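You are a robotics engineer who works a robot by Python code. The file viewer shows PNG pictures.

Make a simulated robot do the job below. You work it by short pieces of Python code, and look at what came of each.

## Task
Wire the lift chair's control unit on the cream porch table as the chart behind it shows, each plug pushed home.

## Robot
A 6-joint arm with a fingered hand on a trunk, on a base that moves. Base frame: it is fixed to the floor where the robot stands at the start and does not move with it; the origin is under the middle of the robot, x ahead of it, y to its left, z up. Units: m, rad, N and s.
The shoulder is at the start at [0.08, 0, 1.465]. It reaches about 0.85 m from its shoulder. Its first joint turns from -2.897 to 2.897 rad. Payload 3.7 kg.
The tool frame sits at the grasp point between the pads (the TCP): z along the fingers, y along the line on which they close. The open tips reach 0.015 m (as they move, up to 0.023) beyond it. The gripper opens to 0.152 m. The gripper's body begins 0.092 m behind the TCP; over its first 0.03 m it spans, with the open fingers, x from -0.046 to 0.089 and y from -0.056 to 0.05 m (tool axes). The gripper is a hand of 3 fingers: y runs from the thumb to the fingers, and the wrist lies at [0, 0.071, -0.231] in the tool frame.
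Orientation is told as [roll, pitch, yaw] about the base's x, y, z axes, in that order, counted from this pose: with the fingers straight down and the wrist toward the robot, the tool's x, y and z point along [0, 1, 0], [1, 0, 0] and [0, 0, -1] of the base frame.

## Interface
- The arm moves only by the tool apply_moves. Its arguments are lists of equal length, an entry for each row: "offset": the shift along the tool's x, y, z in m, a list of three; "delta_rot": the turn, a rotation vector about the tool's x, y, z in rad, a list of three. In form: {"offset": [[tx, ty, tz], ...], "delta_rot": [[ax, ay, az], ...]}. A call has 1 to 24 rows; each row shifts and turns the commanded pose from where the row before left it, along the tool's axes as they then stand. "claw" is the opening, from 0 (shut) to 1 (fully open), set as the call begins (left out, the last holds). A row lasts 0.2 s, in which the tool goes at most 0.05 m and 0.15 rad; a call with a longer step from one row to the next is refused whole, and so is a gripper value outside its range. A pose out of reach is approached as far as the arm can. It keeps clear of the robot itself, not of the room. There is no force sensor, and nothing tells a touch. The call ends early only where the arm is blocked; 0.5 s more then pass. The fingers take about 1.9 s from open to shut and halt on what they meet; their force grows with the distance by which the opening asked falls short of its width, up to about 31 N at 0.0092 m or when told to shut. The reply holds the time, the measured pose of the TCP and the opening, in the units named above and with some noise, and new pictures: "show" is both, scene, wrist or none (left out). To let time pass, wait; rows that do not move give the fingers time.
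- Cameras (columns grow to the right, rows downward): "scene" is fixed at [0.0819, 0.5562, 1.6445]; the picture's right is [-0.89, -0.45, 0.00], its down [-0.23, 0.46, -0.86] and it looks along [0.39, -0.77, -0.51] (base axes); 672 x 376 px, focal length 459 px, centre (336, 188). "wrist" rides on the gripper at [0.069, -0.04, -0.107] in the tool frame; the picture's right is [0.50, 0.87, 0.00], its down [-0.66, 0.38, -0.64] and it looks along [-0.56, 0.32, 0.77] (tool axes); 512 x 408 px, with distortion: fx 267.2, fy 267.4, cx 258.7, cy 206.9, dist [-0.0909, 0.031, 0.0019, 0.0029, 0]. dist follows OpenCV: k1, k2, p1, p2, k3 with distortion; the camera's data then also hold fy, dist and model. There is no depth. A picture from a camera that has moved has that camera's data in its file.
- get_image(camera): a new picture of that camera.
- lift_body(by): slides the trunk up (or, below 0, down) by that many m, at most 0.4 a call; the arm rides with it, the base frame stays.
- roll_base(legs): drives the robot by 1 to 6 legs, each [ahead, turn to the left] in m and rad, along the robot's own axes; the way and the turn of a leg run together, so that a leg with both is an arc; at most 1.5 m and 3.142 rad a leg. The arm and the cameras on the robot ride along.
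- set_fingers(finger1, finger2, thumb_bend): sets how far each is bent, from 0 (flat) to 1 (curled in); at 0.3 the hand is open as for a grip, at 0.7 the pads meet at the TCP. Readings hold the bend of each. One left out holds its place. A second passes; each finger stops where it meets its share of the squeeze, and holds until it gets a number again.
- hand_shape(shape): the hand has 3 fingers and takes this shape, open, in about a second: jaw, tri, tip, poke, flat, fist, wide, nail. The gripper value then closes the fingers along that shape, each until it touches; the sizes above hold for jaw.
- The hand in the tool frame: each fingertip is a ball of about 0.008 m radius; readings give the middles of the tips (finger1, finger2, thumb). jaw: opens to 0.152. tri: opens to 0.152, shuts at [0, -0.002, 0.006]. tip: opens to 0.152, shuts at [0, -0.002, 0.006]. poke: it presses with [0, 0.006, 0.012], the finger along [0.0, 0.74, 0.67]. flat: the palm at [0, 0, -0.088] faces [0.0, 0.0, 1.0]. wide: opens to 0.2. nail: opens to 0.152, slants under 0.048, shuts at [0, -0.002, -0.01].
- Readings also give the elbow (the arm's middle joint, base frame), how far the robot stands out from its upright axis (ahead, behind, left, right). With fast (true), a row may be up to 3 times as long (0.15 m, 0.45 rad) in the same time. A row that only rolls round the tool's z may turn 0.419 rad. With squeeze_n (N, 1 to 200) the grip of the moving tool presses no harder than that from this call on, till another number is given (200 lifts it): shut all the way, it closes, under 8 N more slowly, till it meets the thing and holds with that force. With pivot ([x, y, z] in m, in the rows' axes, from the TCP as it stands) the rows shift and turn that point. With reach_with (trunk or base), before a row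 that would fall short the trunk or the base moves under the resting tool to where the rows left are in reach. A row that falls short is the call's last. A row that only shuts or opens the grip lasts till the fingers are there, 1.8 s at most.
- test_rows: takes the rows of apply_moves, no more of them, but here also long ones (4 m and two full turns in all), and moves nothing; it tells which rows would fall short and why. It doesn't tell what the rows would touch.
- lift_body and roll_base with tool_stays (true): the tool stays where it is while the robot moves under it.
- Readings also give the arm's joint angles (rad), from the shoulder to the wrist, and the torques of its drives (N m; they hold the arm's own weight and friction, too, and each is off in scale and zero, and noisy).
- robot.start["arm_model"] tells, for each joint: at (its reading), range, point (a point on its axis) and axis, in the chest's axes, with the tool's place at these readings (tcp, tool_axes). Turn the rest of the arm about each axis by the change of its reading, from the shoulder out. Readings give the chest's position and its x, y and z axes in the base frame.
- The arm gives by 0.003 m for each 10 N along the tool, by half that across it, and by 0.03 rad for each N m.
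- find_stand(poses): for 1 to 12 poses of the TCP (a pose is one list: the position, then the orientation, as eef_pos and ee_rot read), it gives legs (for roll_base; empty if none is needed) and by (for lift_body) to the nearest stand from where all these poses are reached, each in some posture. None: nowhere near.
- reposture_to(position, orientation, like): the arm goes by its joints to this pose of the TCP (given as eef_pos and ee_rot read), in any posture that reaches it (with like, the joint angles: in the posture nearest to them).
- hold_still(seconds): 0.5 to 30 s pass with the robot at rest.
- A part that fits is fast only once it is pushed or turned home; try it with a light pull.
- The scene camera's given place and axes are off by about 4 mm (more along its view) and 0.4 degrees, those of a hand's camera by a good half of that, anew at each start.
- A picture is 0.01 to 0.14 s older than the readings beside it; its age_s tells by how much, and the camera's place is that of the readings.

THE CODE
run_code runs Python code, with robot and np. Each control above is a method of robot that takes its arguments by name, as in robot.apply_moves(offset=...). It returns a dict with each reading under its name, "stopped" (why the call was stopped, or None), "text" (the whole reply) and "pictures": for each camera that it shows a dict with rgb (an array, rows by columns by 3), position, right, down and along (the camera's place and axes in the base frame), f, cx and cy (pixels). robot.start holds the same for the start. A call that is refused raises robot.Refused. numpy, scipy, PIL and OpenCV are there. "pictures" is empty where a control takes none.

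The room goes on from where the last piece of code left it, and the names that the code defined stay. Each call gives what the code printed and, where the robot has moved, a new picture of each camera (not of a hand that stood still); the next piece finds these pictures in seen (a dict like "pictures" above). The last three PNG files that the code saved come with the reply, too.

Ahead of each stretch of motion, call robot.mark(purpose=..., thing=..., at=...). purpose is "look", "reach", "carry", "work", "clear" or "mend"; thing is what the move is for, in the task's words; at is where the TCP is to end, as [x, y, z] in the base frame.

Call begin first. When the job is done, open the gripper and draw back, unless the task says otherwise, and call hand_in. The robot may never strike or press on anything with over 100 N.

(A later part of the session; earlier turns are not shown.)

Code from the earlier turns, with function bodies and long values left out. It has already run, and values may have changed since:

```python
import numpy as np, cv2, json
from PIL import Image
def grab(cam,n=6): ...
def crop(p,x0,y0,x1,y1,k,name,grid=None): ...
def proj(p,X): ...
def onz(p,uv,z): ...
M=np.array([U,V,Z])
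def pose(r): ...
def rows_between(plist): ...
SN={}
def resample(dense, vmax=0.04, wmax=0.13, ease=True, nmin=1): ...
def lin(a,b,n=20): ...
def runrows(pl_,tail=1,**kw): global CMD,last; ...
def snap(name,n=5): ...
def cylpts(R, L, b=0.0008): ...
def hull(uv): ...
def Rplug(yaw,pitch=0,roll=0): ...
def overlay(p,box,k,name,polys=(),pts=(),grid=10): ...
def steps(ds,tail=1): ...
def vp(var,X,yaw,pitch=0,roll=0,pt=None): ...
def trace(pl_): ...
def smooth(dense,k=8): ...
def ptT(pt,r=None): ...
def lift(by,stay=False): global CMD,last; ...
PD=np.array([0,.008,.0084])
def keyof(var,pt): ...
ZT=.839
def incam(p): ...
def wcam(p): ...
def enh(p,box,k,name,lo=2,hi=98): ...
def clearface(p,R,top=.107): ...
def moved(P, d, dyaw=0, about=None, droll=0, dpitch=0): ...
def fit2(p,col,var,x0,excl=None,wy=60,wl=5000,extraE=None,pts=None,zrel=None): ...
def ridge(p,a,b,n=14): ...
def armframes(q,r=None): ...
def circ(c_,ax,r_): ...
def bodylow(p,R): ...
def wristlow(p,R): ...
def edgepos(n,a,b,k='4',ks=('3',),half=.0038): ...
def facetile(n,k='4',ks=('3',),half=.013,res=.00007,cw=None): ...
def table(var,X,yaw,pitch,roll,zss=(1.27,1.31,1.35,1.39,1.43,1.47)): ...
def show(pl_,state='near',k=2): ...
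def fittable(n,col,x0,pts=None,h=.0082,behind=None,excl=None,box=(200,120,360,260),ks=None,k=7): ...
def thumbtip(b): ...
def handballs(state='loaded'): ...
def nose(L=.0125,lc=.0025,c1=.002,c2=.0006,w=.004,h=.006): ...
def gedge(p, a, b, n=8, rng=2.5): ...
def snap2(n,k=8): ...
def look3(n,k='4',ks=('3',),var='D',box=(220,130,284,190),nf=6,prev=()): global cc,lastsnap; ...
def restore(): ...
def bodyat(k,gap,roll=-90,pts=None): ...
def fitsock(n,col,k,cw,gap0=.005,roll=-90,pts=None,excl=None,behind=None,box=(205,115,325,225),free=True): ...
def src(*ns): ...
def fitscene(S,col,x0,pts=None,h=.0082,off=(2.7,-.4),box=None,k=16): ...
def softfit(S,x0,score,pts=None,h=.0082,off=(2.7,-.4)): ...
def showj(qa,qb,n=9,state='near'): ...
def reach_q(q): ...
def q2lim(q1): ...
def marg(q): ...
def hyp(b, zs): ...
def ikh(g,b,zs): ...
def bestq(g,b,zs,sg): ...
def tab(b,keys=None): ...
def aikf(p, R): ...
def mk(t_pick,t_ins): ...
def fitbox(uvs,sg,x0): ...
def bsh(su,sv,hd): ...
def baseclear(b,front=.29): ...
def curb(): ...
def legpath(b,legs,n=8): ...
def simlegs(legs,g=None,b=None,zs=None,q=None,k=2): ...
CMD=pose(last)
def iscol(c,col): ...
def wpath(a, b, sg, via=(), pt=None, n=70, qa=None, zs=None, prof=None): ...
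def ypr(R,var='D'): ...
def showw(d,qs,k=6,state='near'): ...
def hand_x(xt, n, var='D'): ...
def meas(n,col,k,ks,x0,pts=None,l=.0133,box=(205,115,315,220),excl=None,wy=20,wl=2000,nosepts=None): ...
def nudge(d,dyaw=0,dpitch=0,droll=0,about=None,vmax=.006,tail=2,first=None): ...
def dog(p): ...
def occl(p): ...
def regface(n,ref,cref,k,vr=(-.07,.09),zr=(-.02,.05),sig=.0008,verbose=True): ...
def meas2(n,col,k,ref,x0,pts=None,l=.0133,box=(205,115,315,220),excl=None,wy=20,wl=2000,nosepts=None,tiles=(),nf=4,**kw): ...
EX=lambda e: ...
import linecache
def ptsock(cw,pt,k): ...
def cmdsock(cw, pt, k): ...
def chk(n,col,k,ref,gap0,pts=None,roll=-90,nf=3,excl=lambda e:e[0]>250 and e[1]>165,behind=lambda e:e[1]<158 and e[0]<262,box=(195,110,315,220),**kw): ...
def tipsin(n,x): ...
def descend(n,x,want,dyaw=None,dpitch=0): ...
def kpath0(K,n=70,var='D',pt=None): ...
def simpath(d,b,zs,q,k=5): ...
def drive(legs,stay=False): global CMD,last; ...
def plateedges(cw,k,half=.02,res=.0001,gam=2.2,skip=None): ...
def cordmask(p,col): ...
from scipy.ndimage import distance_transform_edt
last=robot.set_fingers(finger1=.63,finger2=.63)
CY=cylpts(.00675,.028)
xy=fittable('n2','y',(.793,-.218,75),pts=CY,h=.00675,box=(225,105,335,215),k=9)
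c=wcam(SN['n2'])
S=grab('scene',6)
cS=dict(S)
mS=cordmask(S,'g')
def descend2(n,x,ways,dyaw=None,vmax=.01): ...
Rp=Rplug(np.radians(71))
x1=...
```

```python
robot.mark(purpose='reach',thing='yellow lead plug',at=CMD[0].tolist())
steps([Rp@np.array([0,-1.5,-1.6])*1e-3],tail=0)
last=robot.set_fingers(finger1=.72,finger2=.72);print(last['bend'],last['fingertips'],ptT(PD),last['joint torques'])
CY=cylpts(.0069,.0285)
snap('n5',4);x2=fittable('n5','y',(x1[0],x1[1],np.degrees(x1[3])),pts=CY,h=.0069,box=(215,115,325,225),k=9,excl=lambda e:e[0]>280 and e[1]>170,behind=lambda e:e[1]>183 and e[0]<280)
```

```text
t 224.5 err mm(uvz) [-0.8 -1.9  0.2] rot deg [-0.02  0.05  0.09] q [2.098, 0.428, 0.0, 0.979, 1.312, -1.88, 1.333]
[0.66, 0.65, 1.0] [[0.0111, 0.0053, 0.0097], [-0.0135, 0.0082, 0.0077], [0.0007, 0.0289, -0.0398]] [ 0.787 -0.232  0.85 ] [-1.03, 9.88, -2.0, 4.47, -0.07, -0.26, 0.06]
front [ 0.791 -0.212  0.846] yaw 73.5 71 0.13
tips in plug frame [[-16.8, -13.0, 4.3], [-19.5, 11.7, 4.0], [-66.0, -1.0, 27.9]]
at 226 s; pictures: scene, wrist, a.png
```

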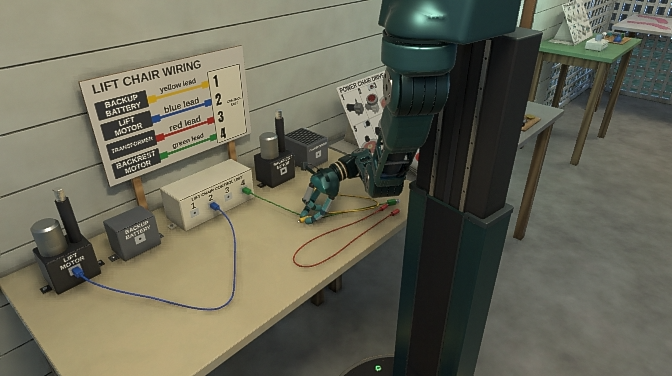

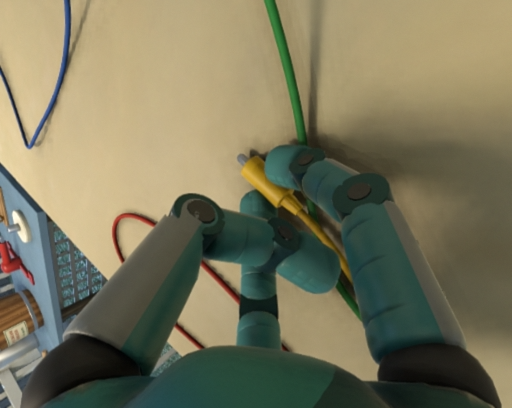

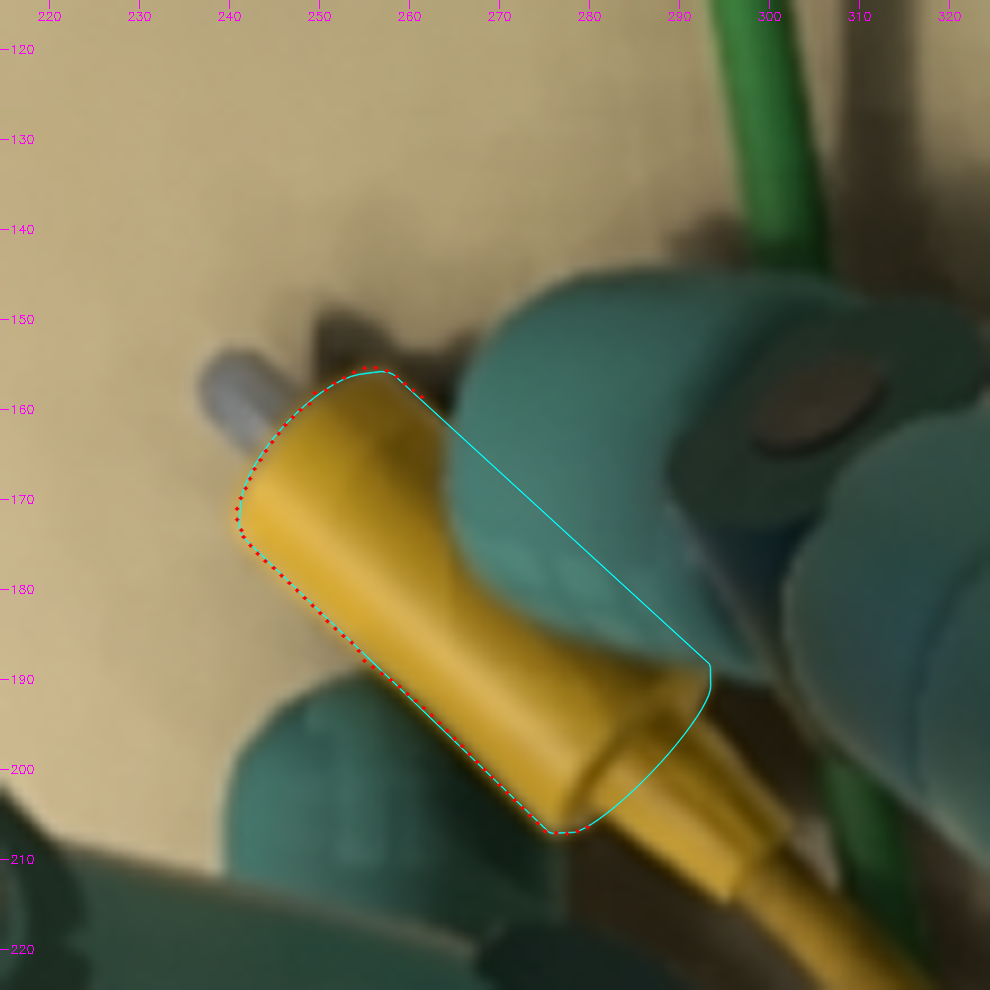

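```python
k0=keyof('D',PD);X0=k0[:3];print(k0)
for r_ in(10,20,30):
    gs=vp('D',(.957,.179-.004*np.sin(np.radians(r_)),.8893+.004),-2,1,r_,PD)
    print(r_,[np.round(q,2) for q in ikh(gs,curb(),last['chest position'][2])])
gs=vp('D',(.957,.1776,.8935),-2,1,20,PD)
g1_=moved(CMD,(.004,.008,.024),dyaw=-3,about=PD)
d,qs=wpath(g1_,gs,-1,via=[(.81,-.16,.915),(.85,-.02,.935),(.91,.13,.92)],prof=([0,.9,1],[0,.96,1]));showw(d,qs,k=7,state='loaded')
```

```text
[ 0.788 -0.228  0.849 71.62   1.     0.   ]
10 [array([0.72, 0.64, 0.  , 0.77, 1.67, 0.7 , 1.78]), array([ 0.72,  0.64,  0.  ,  0.77, -1.47, -0.7 , -1.36])]
20 [array([0.76, 0.56, 0.  , 0.88, 1.7 , 0.63, 1.89]), array([ 0.76,  0.56,  0.  ,  0.88, -1.44, -0.63, -1.25])]
30 [array([0.8 , 0.51, 0.  , 0.94, 1.68, 0.55, 2.08]), array([ 0.8 ,  0.51,  0.  ,  0.94, -1.46, -0.55, -1.07])]
margin 0.17
[ 2.08  0.36  1.19  1.36 -1.84  1.49] [ 0.792 -0.22   0.873] [68.6  1.   0. ] {'f': 25, 'b': 92, 'c': 139, 'w': 116}
[ 1.8  -0.02  1.96  0.91 -1.64  1.05] [ 0.803 -0.185  0.903] [ 68.8 -28.9 -47.2] {'f': 47, 'b': 108, 'c': 182, 'w': 140}
[ 1.51 -0.14  2.07  0.5  -1.46  0.64] [ 0.814 -0.145  0.919] [ 64.  -51.2 -82.3] {'f': 62, 'b': 96, 'c': 142, 'w': 118}
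[ 1.29 -0.18  2.04  0.13 -1.3   0.28] [ 0.826 -0.102  0.928] [  36.   -67.3 -137.6] {'f': 57, 'b': 70, 'c': 84, 'w': 94}
[ 1.14 -0.16  1.95 -0.21 -1.16 -0.05] [ 0.839 -0.056  0.933] [-11.4 -62.7 149.9] {'f': 56, 'b': 63, 'c': 39, 'w': 84}
[ 1.04 -0.11  1.86 -0.51 -1.03 -0.34] [ 0.853 -0.012  0.935] [-25.8 -45.8 111.8] {'f': 67, 'b': 74, 'c': 21, 'w': 87}
[ 0.96 -0.03  1.75 -0.77 -0.92 -0.59] [0.868 0.034 0.933] [-25.7 -28.6  88.3] {'f': 69, 'b': 87, 'c': 30, 'w': 100}
[ 0.88  0.07  1.62 -0.99 -0.82 -0.81] [0.884 0.078 0.929] [-20.8 -14.2  69.1] {'f': 63, 'b': 90, 'c': 56, 'w': 115}
[ 0.82  0.2   1.46 -1.19 -0.74 -1.  ] [0.903 0.119 0.922] [-14.   -3.5  51.3] {'f': 59, 'b': 96, 'c': 87, 'w': 127}
[ 0.77  0.35  1.22 -1.34 -0.67 -1.16] [0.929 0.153 0.911] [-6.9  2.3 33.9] {'f': 54, 'b': 99, 'c': 114, 'w': 132}
[ 0.76  0.56  0.88 -1.44 -0.63 -1.25] [0.957 0.178 0.894] [-2.  1. 20.] {'f': 41, 'b': 98, 'c': 127, 'w': 130}
at 226 s; pictures: none, as the robot has not moved
```

```python
gs=vp('D',(.957,.1778,.8935),-2,1,16,PD)
d,qs=wpath(g1_,gs,1,via=[(.81,-.16,.915),(.85,-.02,.935),(.91,.13,.92)],prof=([0,.9,1],[0,.96,1]));showw(d,qs,k=7,state='loaded')
robot.mark(purpose='carry',thing='yellow lead plug to the backup battery socket',at=gs[0].tolist())
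runrows(resample(lin(CMD,moved(CMD,(0,0,.007)),4)+lin(moved(CMD,(0,0,.007)),g1_,8)[1:],.013,.1),tail=0)
snap('n6',3);print(last['bend'],last['fingertips'])
xh0=hand_x(x2,'n5');p=SN['n6'];p['behind']=lambda e:(e[1]>183 and e[0]<280)
xh,c,md,E=fit2(p,'y','D',xh0,excl=lambda e:e[0]>280 and e[1]>170,wy=5,wl=2000,pts=CY);print(xh0[:3]*1e3,np.degrees(xh0[3:]))
overlay(p,(215,115,325,225),9,'a.png',[hull(proj(c,md(xh)))],list(E))
```

```text
margin 0.17
[ 2.08  0.36  1.19  1.36 -1.84  1.49] [ 0.792 -0.22   0.873] [68.6  1.   0. ] {'f': 25, 'b': 92, 'c': 139, 'w': 116}
[ 2.01  0.02  1.71  1.42 -1.43  1.55] [ 0.803 -0.185  0.903] [ 49.9   4.4 -11.5] {'f': 53, 'b': 110, 'c': 178, 'w': 139}
[ 1.85 -0.12  1.83  1.47 -1.07  1.6 ] [ 0.814 -0.145  0.919] [38.  10.7 -8.6] {'f': 69, 'b': 120, 'c': 186, 'w': 145}
[ 1.65 -0.17  1.86  1.51 -0.73  1.64] [ 0.826 -0.101  0.928] [30.  14.7 -2.9] {'f': 79, 'b': 126, 'c': 185, 'w': 139}
[ 1.43 -0.17  1.85  1.55 -0.44  1.69] [ 0.839 -0.056  0.933] [24.1 17.   3.1] {'f': 85, 'b': 128, 'c': 180, 'w': 136}
[ 1.24 -0.13  1.8   1.59 -0.17  1.72] [ 0.853 -0.011  0.935] [18.9 17.6  9. ] {'f': 85, 'b': 125, 'c': 173, 'w': 133}
[ 1.07 -0.05  1.72  1.62  0.06  1.76] [0.868 0.034 0.933] [14.2 16.8 14.1] {'f': 81, 'b': 121, 'c': 164, 'w': 132}
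[0.93 0.05 1.6  1.64 0.26 1.78] [0.884 0.078 0.929] [ 9.8 14.9 18. ] {'f': 76, 'b': 116, 'c': 154, 'w': 133}
[0.83 0.18 1.44 1.67 0.43 1.81] [0.903 0.119 0.922] [ 5.5 11.9 20.3] {'f': 69, 'b': 112, 'c': 147, 'w': 136}
[0.77 0.35 1.21 1.68 0.57 1.83] [0.929 0.153 0.911] [ 1.1  7.5 20.2] {'f': 59, 'b': 107, 'c': 139, 'w': 136}
[0.74 0.59 0.85 1.7  0.66 1.84] [0.957 0.178 0.894] [-2.  1. 16.] {'f': 42, 'b': 102, 'c': 135, 'w': 132}
t 226.8 err mm(uvz) [-0.4 -1.   2. ] rot deg [ 0.14 -0.15 -0.06] q [2.082, 0.358, 0.0, 1.189, 1.368, -1.841, 1.491]
[0.67, 0.64, 1.0] [[0.0108, 0.0061, 0.0096], [-0.0149, 0.0093, 0.0089], [0.0007, 0.0289, -0.0398]]
front [ 18.016   5.032 -16.949] ypr [ 7.36  -6.122  7.425] 72 cost 2.43 rel [-19.038  -0.222   2.959]
[ 18.115   2.436 -15.442] [ 1.869 -0.997  0.066]
at 227 s; pictures: scene, wrist, a.png
```

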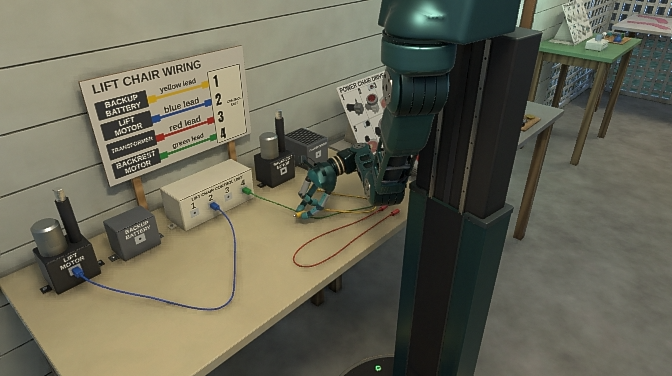

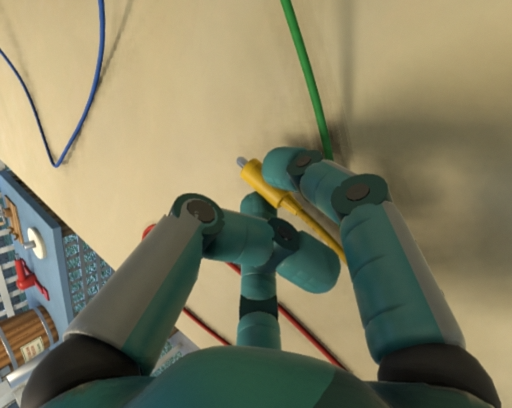

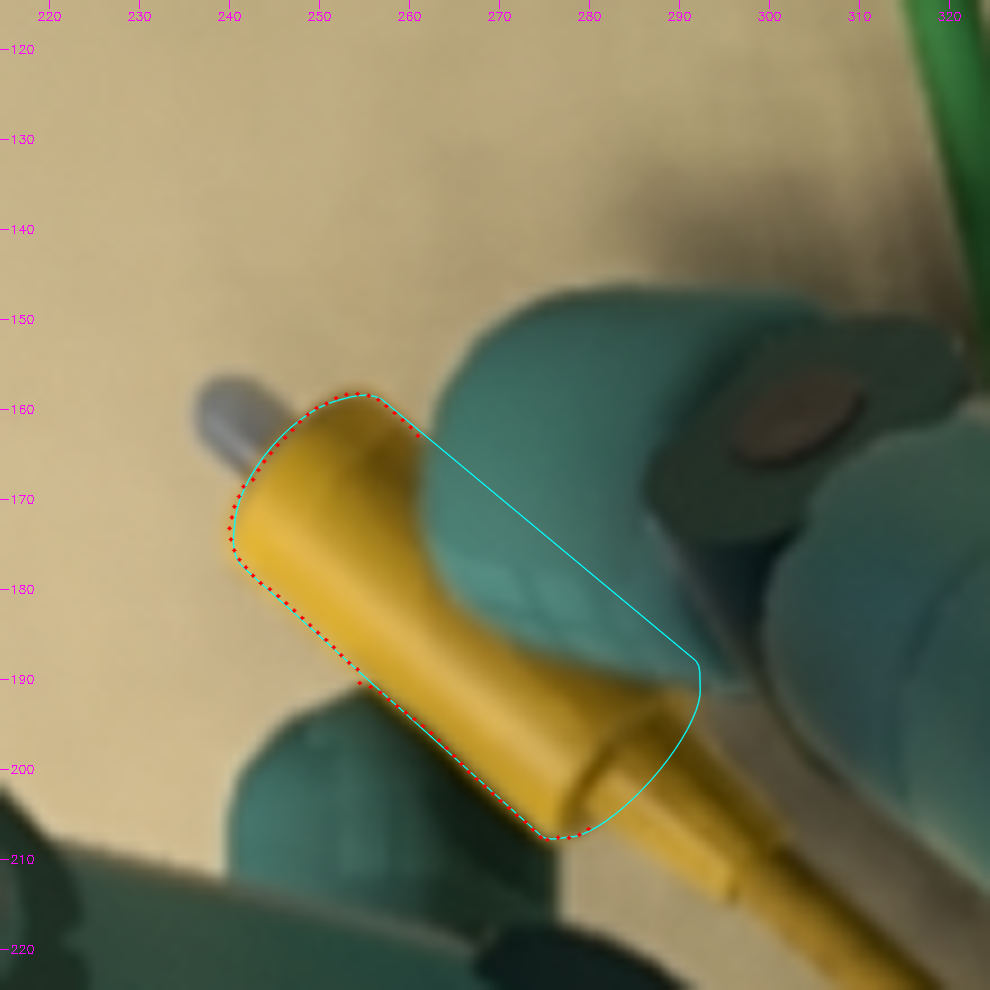

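```python
gs=vp('D',(.955,.175,.8925),-4,3,16,PD)
d,qs=wpath(CMD,gs,1,via=[(.81,-.16,.915),(.85,-.02,.935),(.91,.125,.92)],prof=([0,.9,1],[0,.96,1]));print(qs[-1])
pl_=resample(d,.035,.12);o,ro=rows_between(pl_);tx=robot.test_rows(offset=o[:24],delta_rot=ro[:24])['text'];print(len(o),tx[:200])
if tx.startswith('every'):
    runrows(pl_,tail=2)
    snap('n7',6);print(last['bend'],last['fingertips']);crop(SN['n7'],170,70,350,230,6,'a.png',10)
    S=grab('scene',6);crop(S,100,190,340,320,5,'b.png',20)
```

```text
[0.724 0.576 0.    0.839 1.618 0.706 1.919]
18 every row is in reach
fingertips at the last pose, as now bent (base frame): [[0.965, -0.093, 0.891], [0.971, -0.069, 0.896], [0.919, -0.074, 0.915]]
t 231.2 err mm(uvz) [-1.6 -2.7  0.9] rot deg [-0.01 -0.15  0.28] q [0.728, 0.559, 0.0, 0.869, 1.627, 0.698, 1.902]
[0.71, 0.69, 1.0] [[0.0053, 0.0028, 0.0064], [-0.0093, 0.0048, 0.0062], [-0.0001, 0.0289, -0.0422]]
at 231 s; pictures: scene, wrist, a.png, b.png
```

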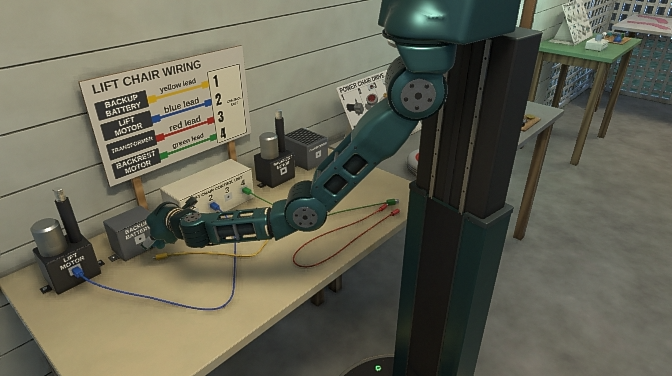

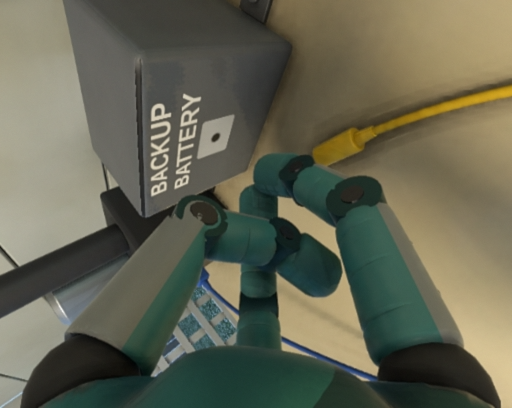

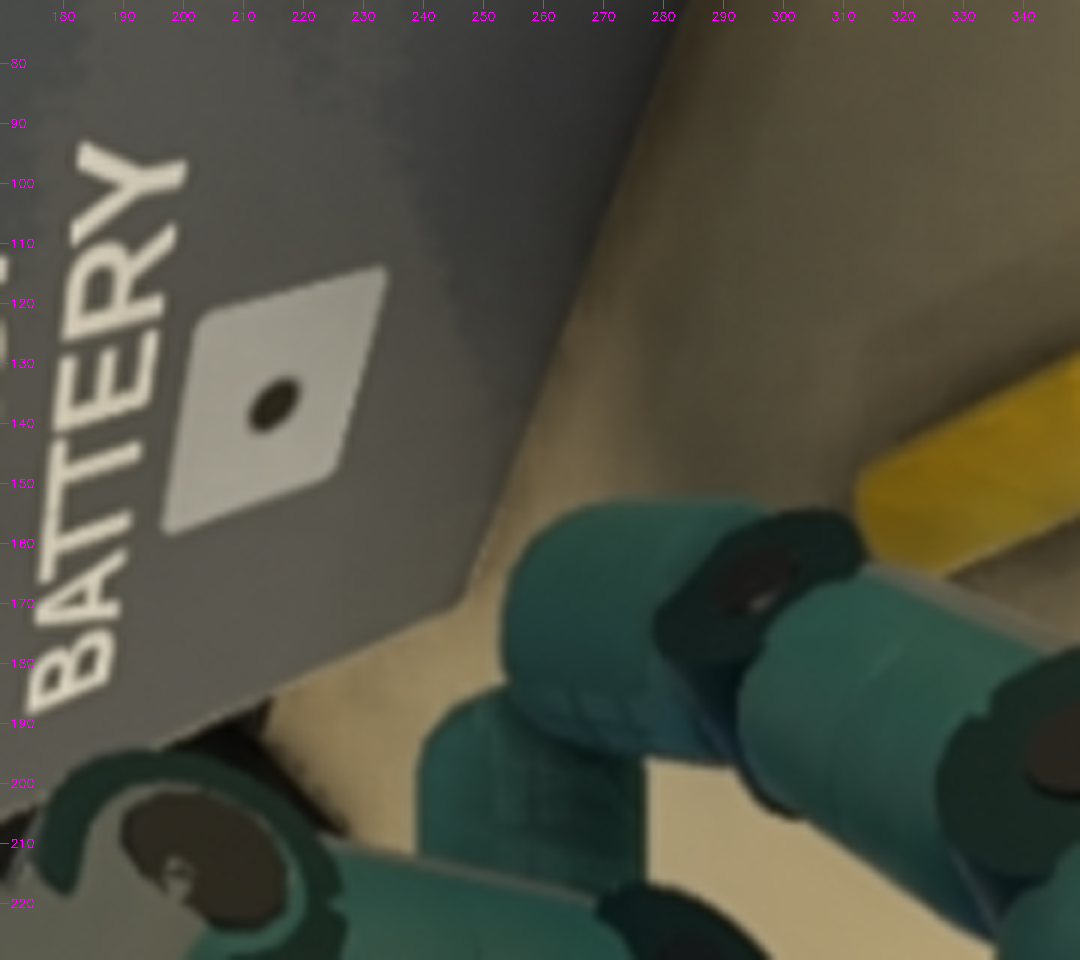

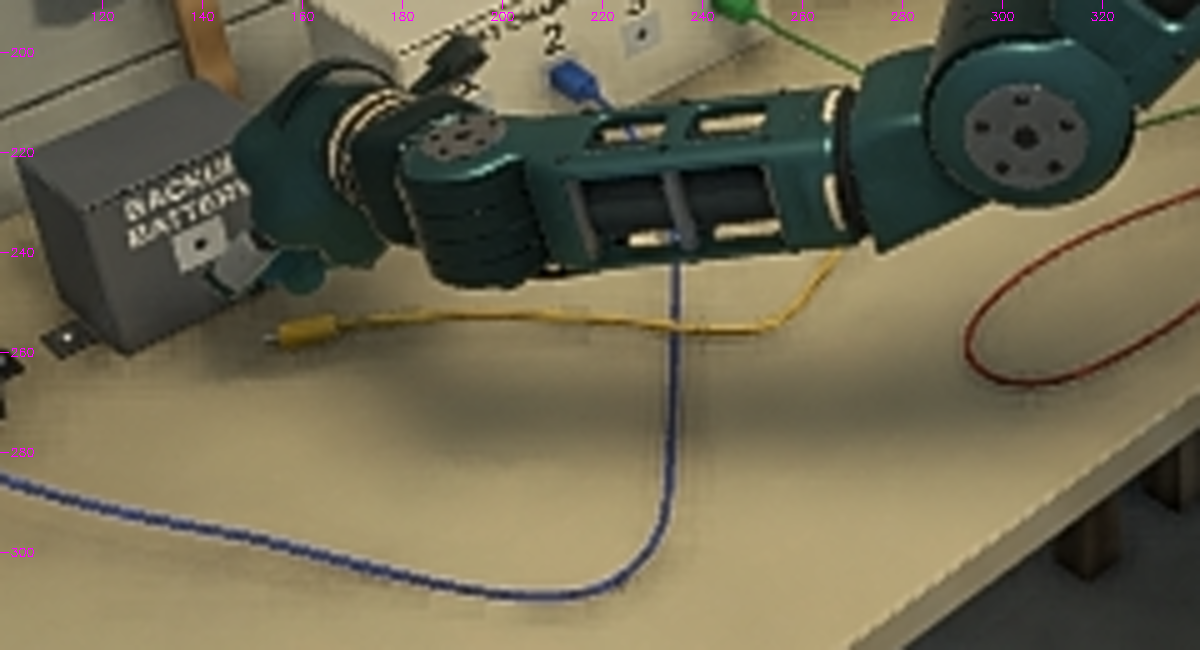

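```python
xy=fittable('n7','y',(.945,.18,60),pts=CY,h=.0069,box=(290,105,400,190),k=9,excl=lambda e:e[0]>364 or e[1]>163)
cS=dict(S);cS['cx']+=2.7;cS['cy']-=.4
print([np.round(M@onz(cS,uv,ZT+.005),3).tolist() for uv in[(155.5,257.2),(166,254.6),(190,252.5),(235,255),(253,255),(266,241)]])
c=wcam(SN['n7']);print([np.round(M@onz(c,uv,ZT+.006),3).tolist() for uv in[(315,157),(356,140),(376,130),(440,107),(505,92)]])
Image.fromarray(np.hstack([cv2.resize(SN[n]['rgb'][140:215,225:315],None,fx=5,fy=5,interpolation=cv2.INTER_CUBIC) for n in('c0','c1','c2')])).save('b.png')
for n in('c0','c1','c2'): print(SN[n]['r']['t'],SN[n]['r']['fingertips'][:2])
```

```text
Traceback (most recent call last):
  File "code200", line 2, in <module>
    xy=fittable('n7','y',(.945,.18,60),pts=CY,h=.0069,box=(290,105,400,190),k=9,excl=lambda e:e[0]>364 or e[1]>163)
  File "code98", line 11, in fittable
    o=least_squares(lambda x:np.r_[sdist(hull(proj(c,md(x))),E),(x[2]-ZT-h)*1000],x,loss='soft_l1',f_scale=.5,x_scale='jac');x=o.x
  File "code98", line 11, in <lambda>
    o=least_squares(lambda x:np.r_[sdist(hull(proj(c,md(x))),E),(x[2]-ZT-h)*1000],x,loss='soft_l1',f_scale=.5,x_scale='jac');x=o.x
                                   ~~~~~^^^^^^^^^^^^^^^^^^^^^^^
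  File "code21", line 20, in sdist
    return (Q@N.T-(H*N).sum(1)).max(1)
            ~^~~~
ValueError: matmul: Input operand 1 has a mismatch in its core dimension 0, with gufunc signature (n?,k),(k,m?)->(n?,m?) (size 2 is different from 0)
at 231 s; pictures: none, as the robot has not moved
```

```python
cS=dict(S);cS['cx']+=2.7;cS['cy']-=.4
print([np.round(M@onz(cS,uv,ZT+.005),3).tolist() for uv in[(155.5,257.2),(166,254.6),(190,252.5),(235,255),(253,255),(266,241)]])
c=wcam(SN['n7']);Pq=[M@onz(c,uv,ZT+.0069) for uv in[(317,157),(356,140),(376,130),(440,107),(505,92)]];print(np.round(Pq,3))
yw=np.degrees(np.arctan2(*(Pq[0]-Pq[2])[[1,0]]))
xy=fittable('n7','y',(Pq[0][0],Pq[0][1],yw),pts=CY,h=.0069,box=(290,105,400,190),k=9,excl=lambda e:e[0]>364 or e[1]>163)
Image.fromarray(np.hstack([cv2.resize(SN[n]['rgb'][140:215,225:315],None,fx=5,fy=5,interpolation=cv2.INTER_CUBIC) for n in('c0','c1','c2')])).save('b.png')
for n in('c0','c1','c2'): print(SN[n]['r']['t'],SN[n]['r']['fingertips'][:2])
```

```text
[[0.956, 0.168, 0.844], [0.945, 0.143, 0.844], [0.904, 0.094, 0.844], [0.803, 0.018, 0.844], [0.767, -0.015, 0.844], [0.788, -0.08, 0.844]]
[[0.955 0.172 0.846]
 [0.941 0.146 0.846]
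 [0.935 0.135 0.846]
 [0.918 0.11  0.846]
 [0.904 0.093 0.846]]
front [0.954 0.17  0.847] yaw 62.4 81 0.08
tips in plug frame [[-3.4, -3.0, 49.3], [9.0, 4.5, 52.2], [-25.2, 43.9, 69.3]]
16.7 [[0.0119, 0.007, 0.0122], [-0.0128, 0.0069, 0.0121]]
19.8 [[0.0119, 0.007, 0.0122], [-0.0128, 0.0069, 0.0121]]
20.9 [[0.0119, 0.007, 0.0122], [-0.0128, 0.0069, 0.0121]]
at 231 s; pictures: a.png, b.png
```

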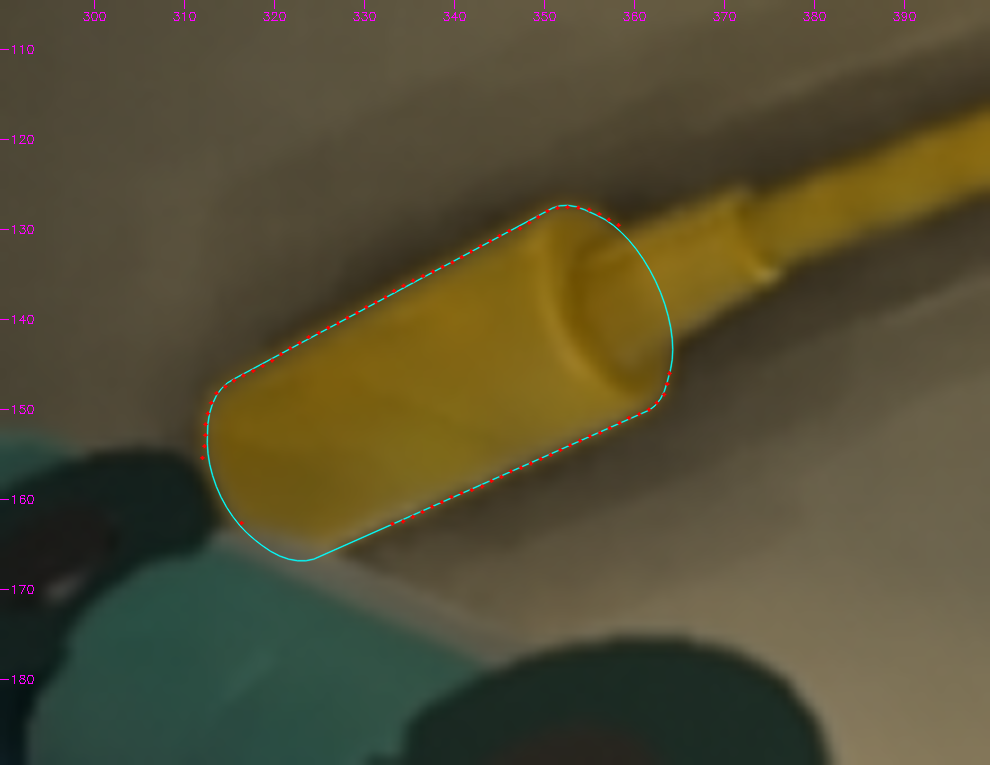

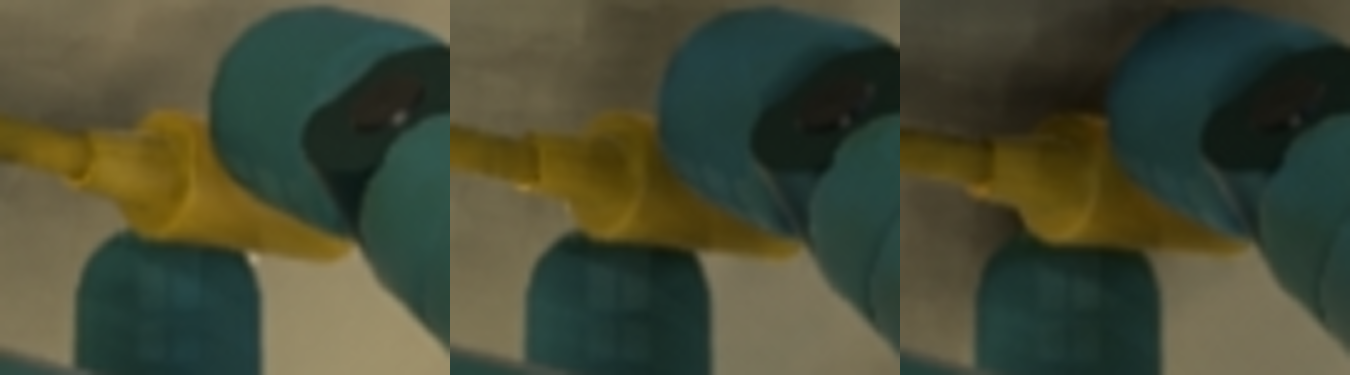

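```python
def clearf(p,R,top=.107,state='open'):
    o={}
    for i,(c_,r_,tag) in enumerate(handballs(state)):
        X=M@(p+R@c_);du=1.004-X[0];dz=max(0,X[2]-(ZT+top));d=np.hypot(max(du,0),dz)-r_
        t=tag if tag!='f' else ('thumb' if 30<=i<45 else 'fing')
        o[t]=min(o.get(t,999),round(d*1e3))
    return o
dy=np.array([np.cos(xy[3]),np.sin(xy[3]),0]);Xg=xy[:3]-dy*.021;dzt=.06
gh=vp('D',(Xg[0]+.001,Xg[1]-.001,.868+dzt),np.degrees(xy[3]),0,0,PD)
d,qs=wpath(CMD,gh,-1,via=[(.94,.165,.918)]);showw(d,qs,k=8);print([clearf(*g) for g in d[::10]])
gg=vp('D',(Xg[0],Xg[1],.848),np.degrees(xy[3]),0,0,PD);print(clearf(*gg),bestq(gg,curb(),last['chest position'][2]-dzt,-1))
pl_=resample(d,.035,.13);o,ro=rows_between(pl_);tx=robot.test_rows(offset=o[:24],delta_rot=ro[:24])['text'];print(len(o),tx[:200])
```

```text
margin 0.25
[0.72 0.57 0.84 1.62 0.71 1.92] [0.955 0.175 0.892] [-4.  3. 16.] {'f': 38, 'b': 98, 'c': 132, 'w': 128}
[0.77 0.47 1.   1.58 0.53 1.91] [0.95  0.174 0.898] [ 4.1  6.3 16.6] {'f': 42, 'b': 99, 'c': 134, 'w': 128}
[0.82 0.41 1.09 1.53 0.35 1.89] [0.946 0.173 0.903] [11.9  8.5 15.3] {'f': 48, 'b': 102, 'c': 140, 'w': 130}
[0.87 0.38 1.15 1.49 0.17 1.88] [0.943 0.171 0.908] [19.5  9.9 13.1] {'f': 53, 'b': 107, 'c': 147, 'w': 133}
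[ 0.93  0.37  1.18  1.45 -0.01  1.87] [0.941 0.169 0.912] [27.2 10.4 10.3] {'f': 59, 'b': 112, 'c': 156, 'w': 138}
[ 0.98  0.38  1.19  1.41 -0.19  1.86] [0.94  0.166 0.916] [34.8 10.1  7.3] {'f': 65, 'b': 119, 'c': 165, 'w': 144}
[ 1.04  0.4   1.19  1.37 -0.37  1.84] [0.94  0.163 0.92 ] [42.4  8.7  4.3] {'f': 70, 'b': 127, 'c': 174, 'w': 150}
[ 1.09  0.45  1.16  1.32 -0.55  1.83] [0.941 0.159 0.923] [50.   6.4  1.8] {'f': 76, 'b': 135, 'c': 183, 'w': 158}
[ 1.13  0.52  1.09  1.28 -0.73  1.82] [0.943 0.154 0.926] [57.6  2.9  0.1] {'f': 79, 'b': 143, 'c': 191, 'w': 167}
[ 1.15  0.58  1.02  1.26 -0.85  1.81] [0.945 0.15  0.928] [62.4 -0.   0. ] {'f': 81, 'b': 148, 'c': 194, 'w': 173}
[{'fing': 44, 'thumb': 41, 'b': 83, 'c': 86, 'w': 116}, {'fing': 49, 'thumb': 49, 'b': 91, 'c': 82, 'w': 123}, {'fing': 49, 'thumb': 55, 'b': 97, 'c': 79, 'w': 125}, {'fing': 48, 'thumb': 59, 'b': 100, 'c': 77, 'w': 125}, {'fing': 46, 'thumb': 61, 'b': 96, 'c': 77, 'w': 122}, {'fing': 41, 'thumb': 61, 'b': 88, 'c': 80, 'w': 117}, {'fing': 33, 'thumb': 59, 'b': 79, 'c': 84, 'w': 111}]
{'fing': 26, 'thumb': 49, 'b': 50, 'c': 10, 'w': 64} (np.float64(0.6285478986139501), array([ 1.149,  0.594,  0.   ,  0.929,  1.328, -0.82 ,  1.703]))
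11 every row is in reach
fingertips at the last pose, as now bent (base frame): [[0.956, -0.106, 0.934], [0.944, -0.098, 0.933], [0.918, -0.14, 0.956]]
at 231 s; pictures: scene, wrist
```

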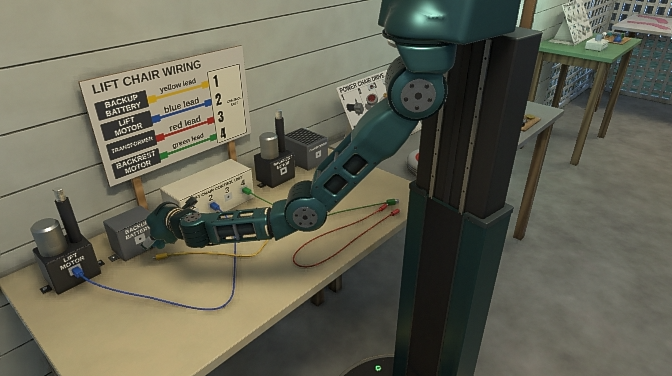

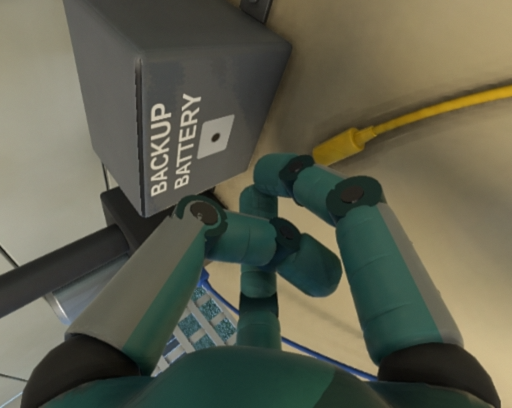

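```python
robot.mark(purpose='mend',thing='yellow lead plug that slipped, pick it up again',at=gg[0].tolist())
last=robot.set_fingers(finger1=.625,finger2=.625)
runrows(pl_,tail=0);lift(-dzt)
snap('o0',5)
x1=fittable('o0','y',(xy[0],xy[1],np.degrees(xy[3])),pts=CY,h=.0069,box=(225,105,335,215),k=9,excl=lambda e:e[0]>285 and e[1]>190)
S=grab('scene',6);crop(S,100,160,420,320,4,'b.png',20);print(last['joint torques'])
```

```text
t 235.2 err mm(uvz) [-1.3 -1.2  1.4] rot deg [ 0.24  0.23 -0.07] q [1.154, 0.583, 0.0, 1.028, 1.255, -0.848, 1.817]
trunk [-0.669, 0.171] [0.3042, -0.325, 1.3079] None err [-0.8 -2.   1.6]
front [0.954 0.169 0.846] yaw 61.3 57 0.09
tips in plug frame [[-27.6, -22.1, 22.5], [-27.6, 18.1, 22.7], [-69.5, -2.0, 48.0]]
[-0.63, 14.92, -1.9, 6.81, 0.54, 0.28, -0.04]
at 237 s; pictures: scene, wrist, a.png, b.png
```

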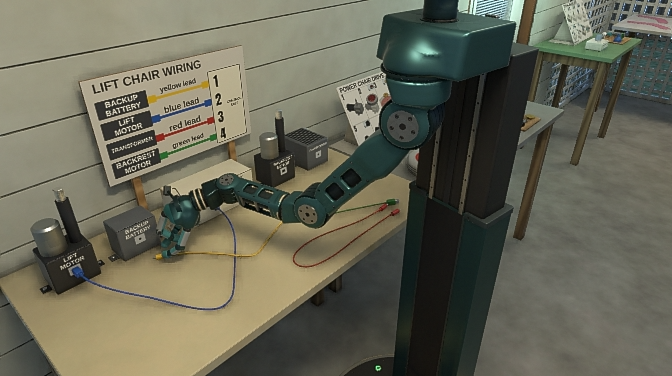

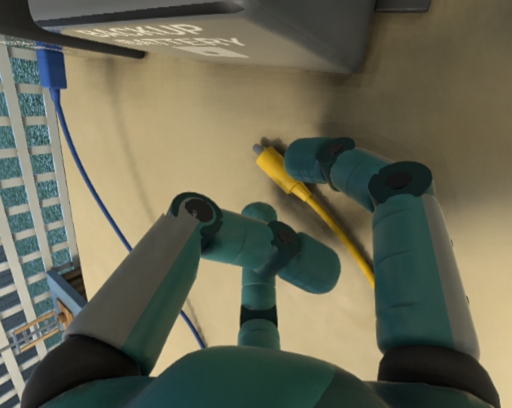

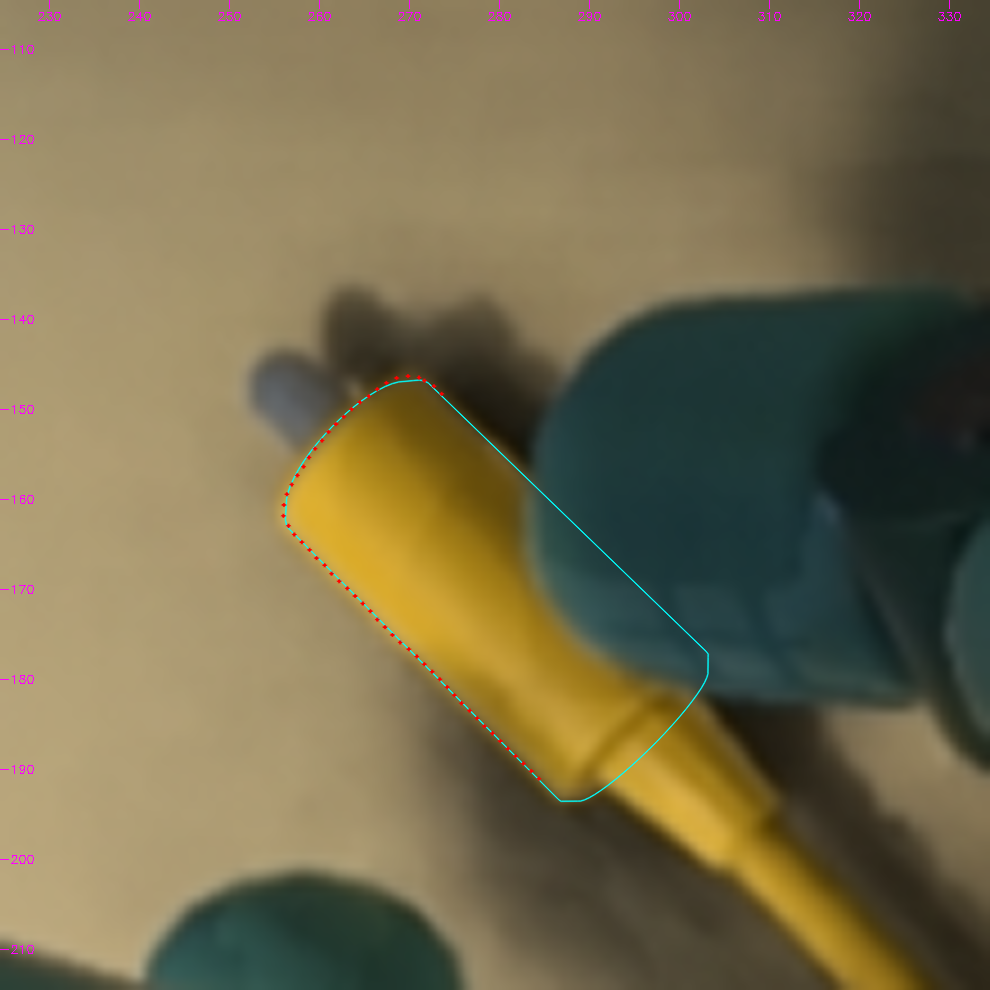

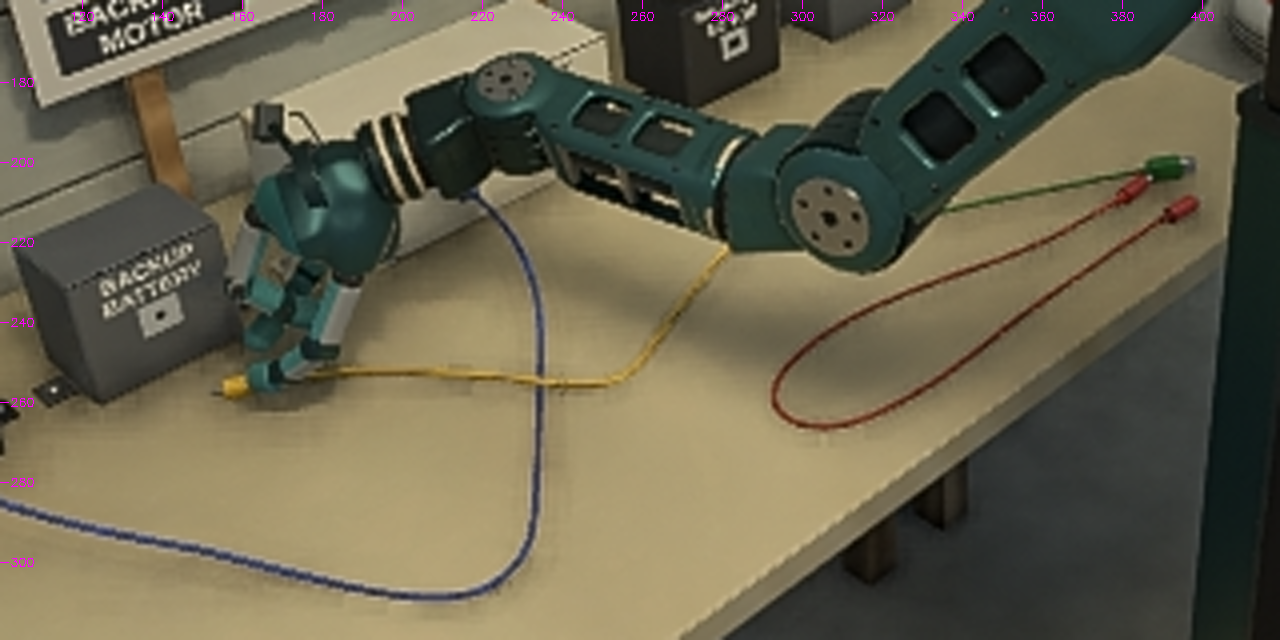

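```python
descend2('o0',x1,[(-22,0,10),(-21.5,0,-.8)])
snap('o1',3);x1=fittable('o1','y',(x1[0],x1[1],np.degrees(x1[3])),pts=CY,h=.0069,box=(215,115,325,225),k=9,excl=lambda e:e[0]>285 and e[1]>195)
print(ptT(np.array(last['fingertips'])[:2].mean(0)),last['joint torques'],last['fingertips'],last['bend'])
```

```text
err now [-0.77  -2.003  1.555]
margin 0.6011760729889142
t 238.0 err mm(uvz) [-1.   0.3  5.7] rot deg [-0.11 -0.3   0.22] q [1.134, 0.593, 0.0, 0.935, 1.318, -0.789, 1.716]
front [0.954 0.171 0.846] yaw 61.4 50 0.12
tips in plug frame [[-21.7, -19.3, 3.7], [-22.2, 20.5, 3.8], [-64.4, 0.5, 28.9]]
[0.943 0.153 0.851] [-0.61, 12.44, -1.96, 4.69, -0.16, 0.1, -0.1] [[0.0192, 0.0112, 0.0065], [-0.0206, 0.0114, 0.0059], [-0.0005, 0.0292, -0.0398]] [0.63, 0.63, 1.0]
at 238 s; pictures: scene, wrist, a.png
```

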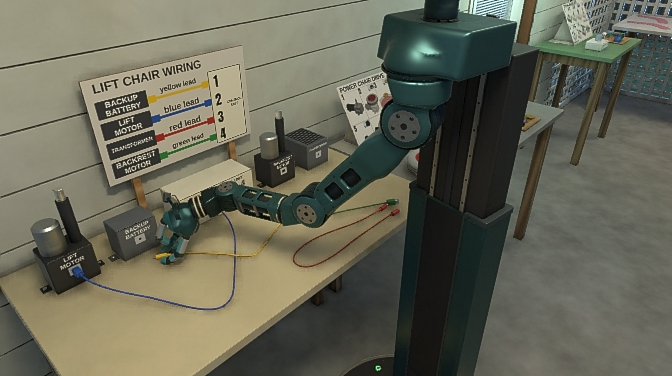

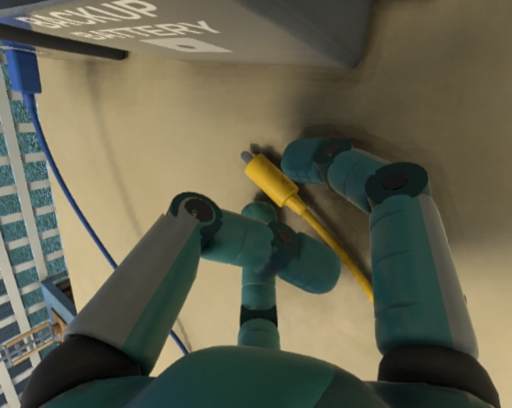

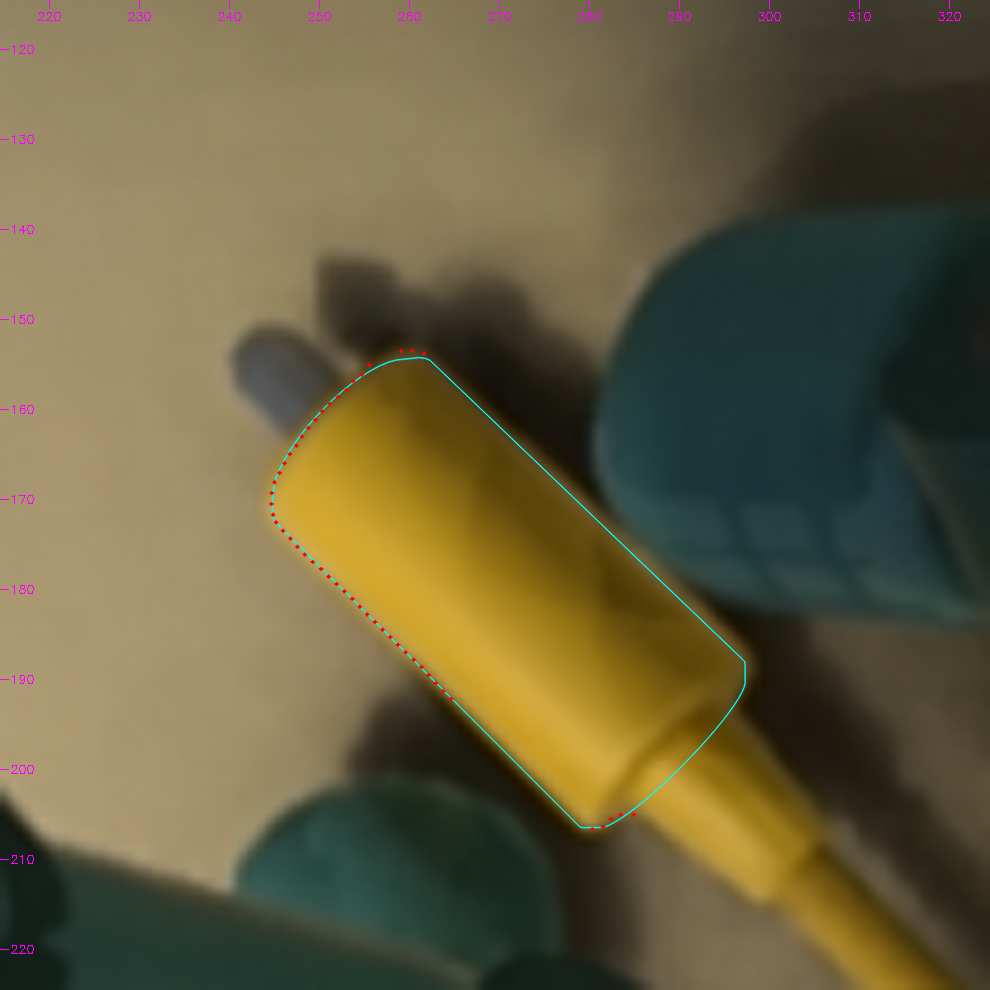

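```python
def tipov(n,name,box=(215,120,345,250)):
    p=SN[n];c=incam(p);H=[]
    sph=np.array([[np.cos(a)*np.cos(b),np.sin(a)*np.cos(b),np.sin(b)] for a in np.linspace(0,6.28,30) for b in np.linspace(-1.5,1.5,15)])
    for t in p['r']['fingertips']: H.append(hull(proj(c,np.array(t)+sph*.008)))
    overlay(p,box,7,name,H,[proj(c,np.array(t))[0] for t in p['r']['fingertips']])
tipov('o1','a.png');tipov('n6','b.png');tipov('c1','c.png')
p=SN['c1'];p['behind']=lambda e:e[1]>183
xc,c,md,E=fit2(p,'y','C',[.02,0,-.004,0,0,0],excl=lambda e:e[0]<250,wy=5,wl=2000,pts=CY)
```

```text
front [ 34.08   -0.729 -11.327] ypr [ 1.576  3.672 -7.766] 53 cost 2.84 rel [-21.651   0.109   5.746]
at 238 s; pictures: a.png, b.png, c.png
```

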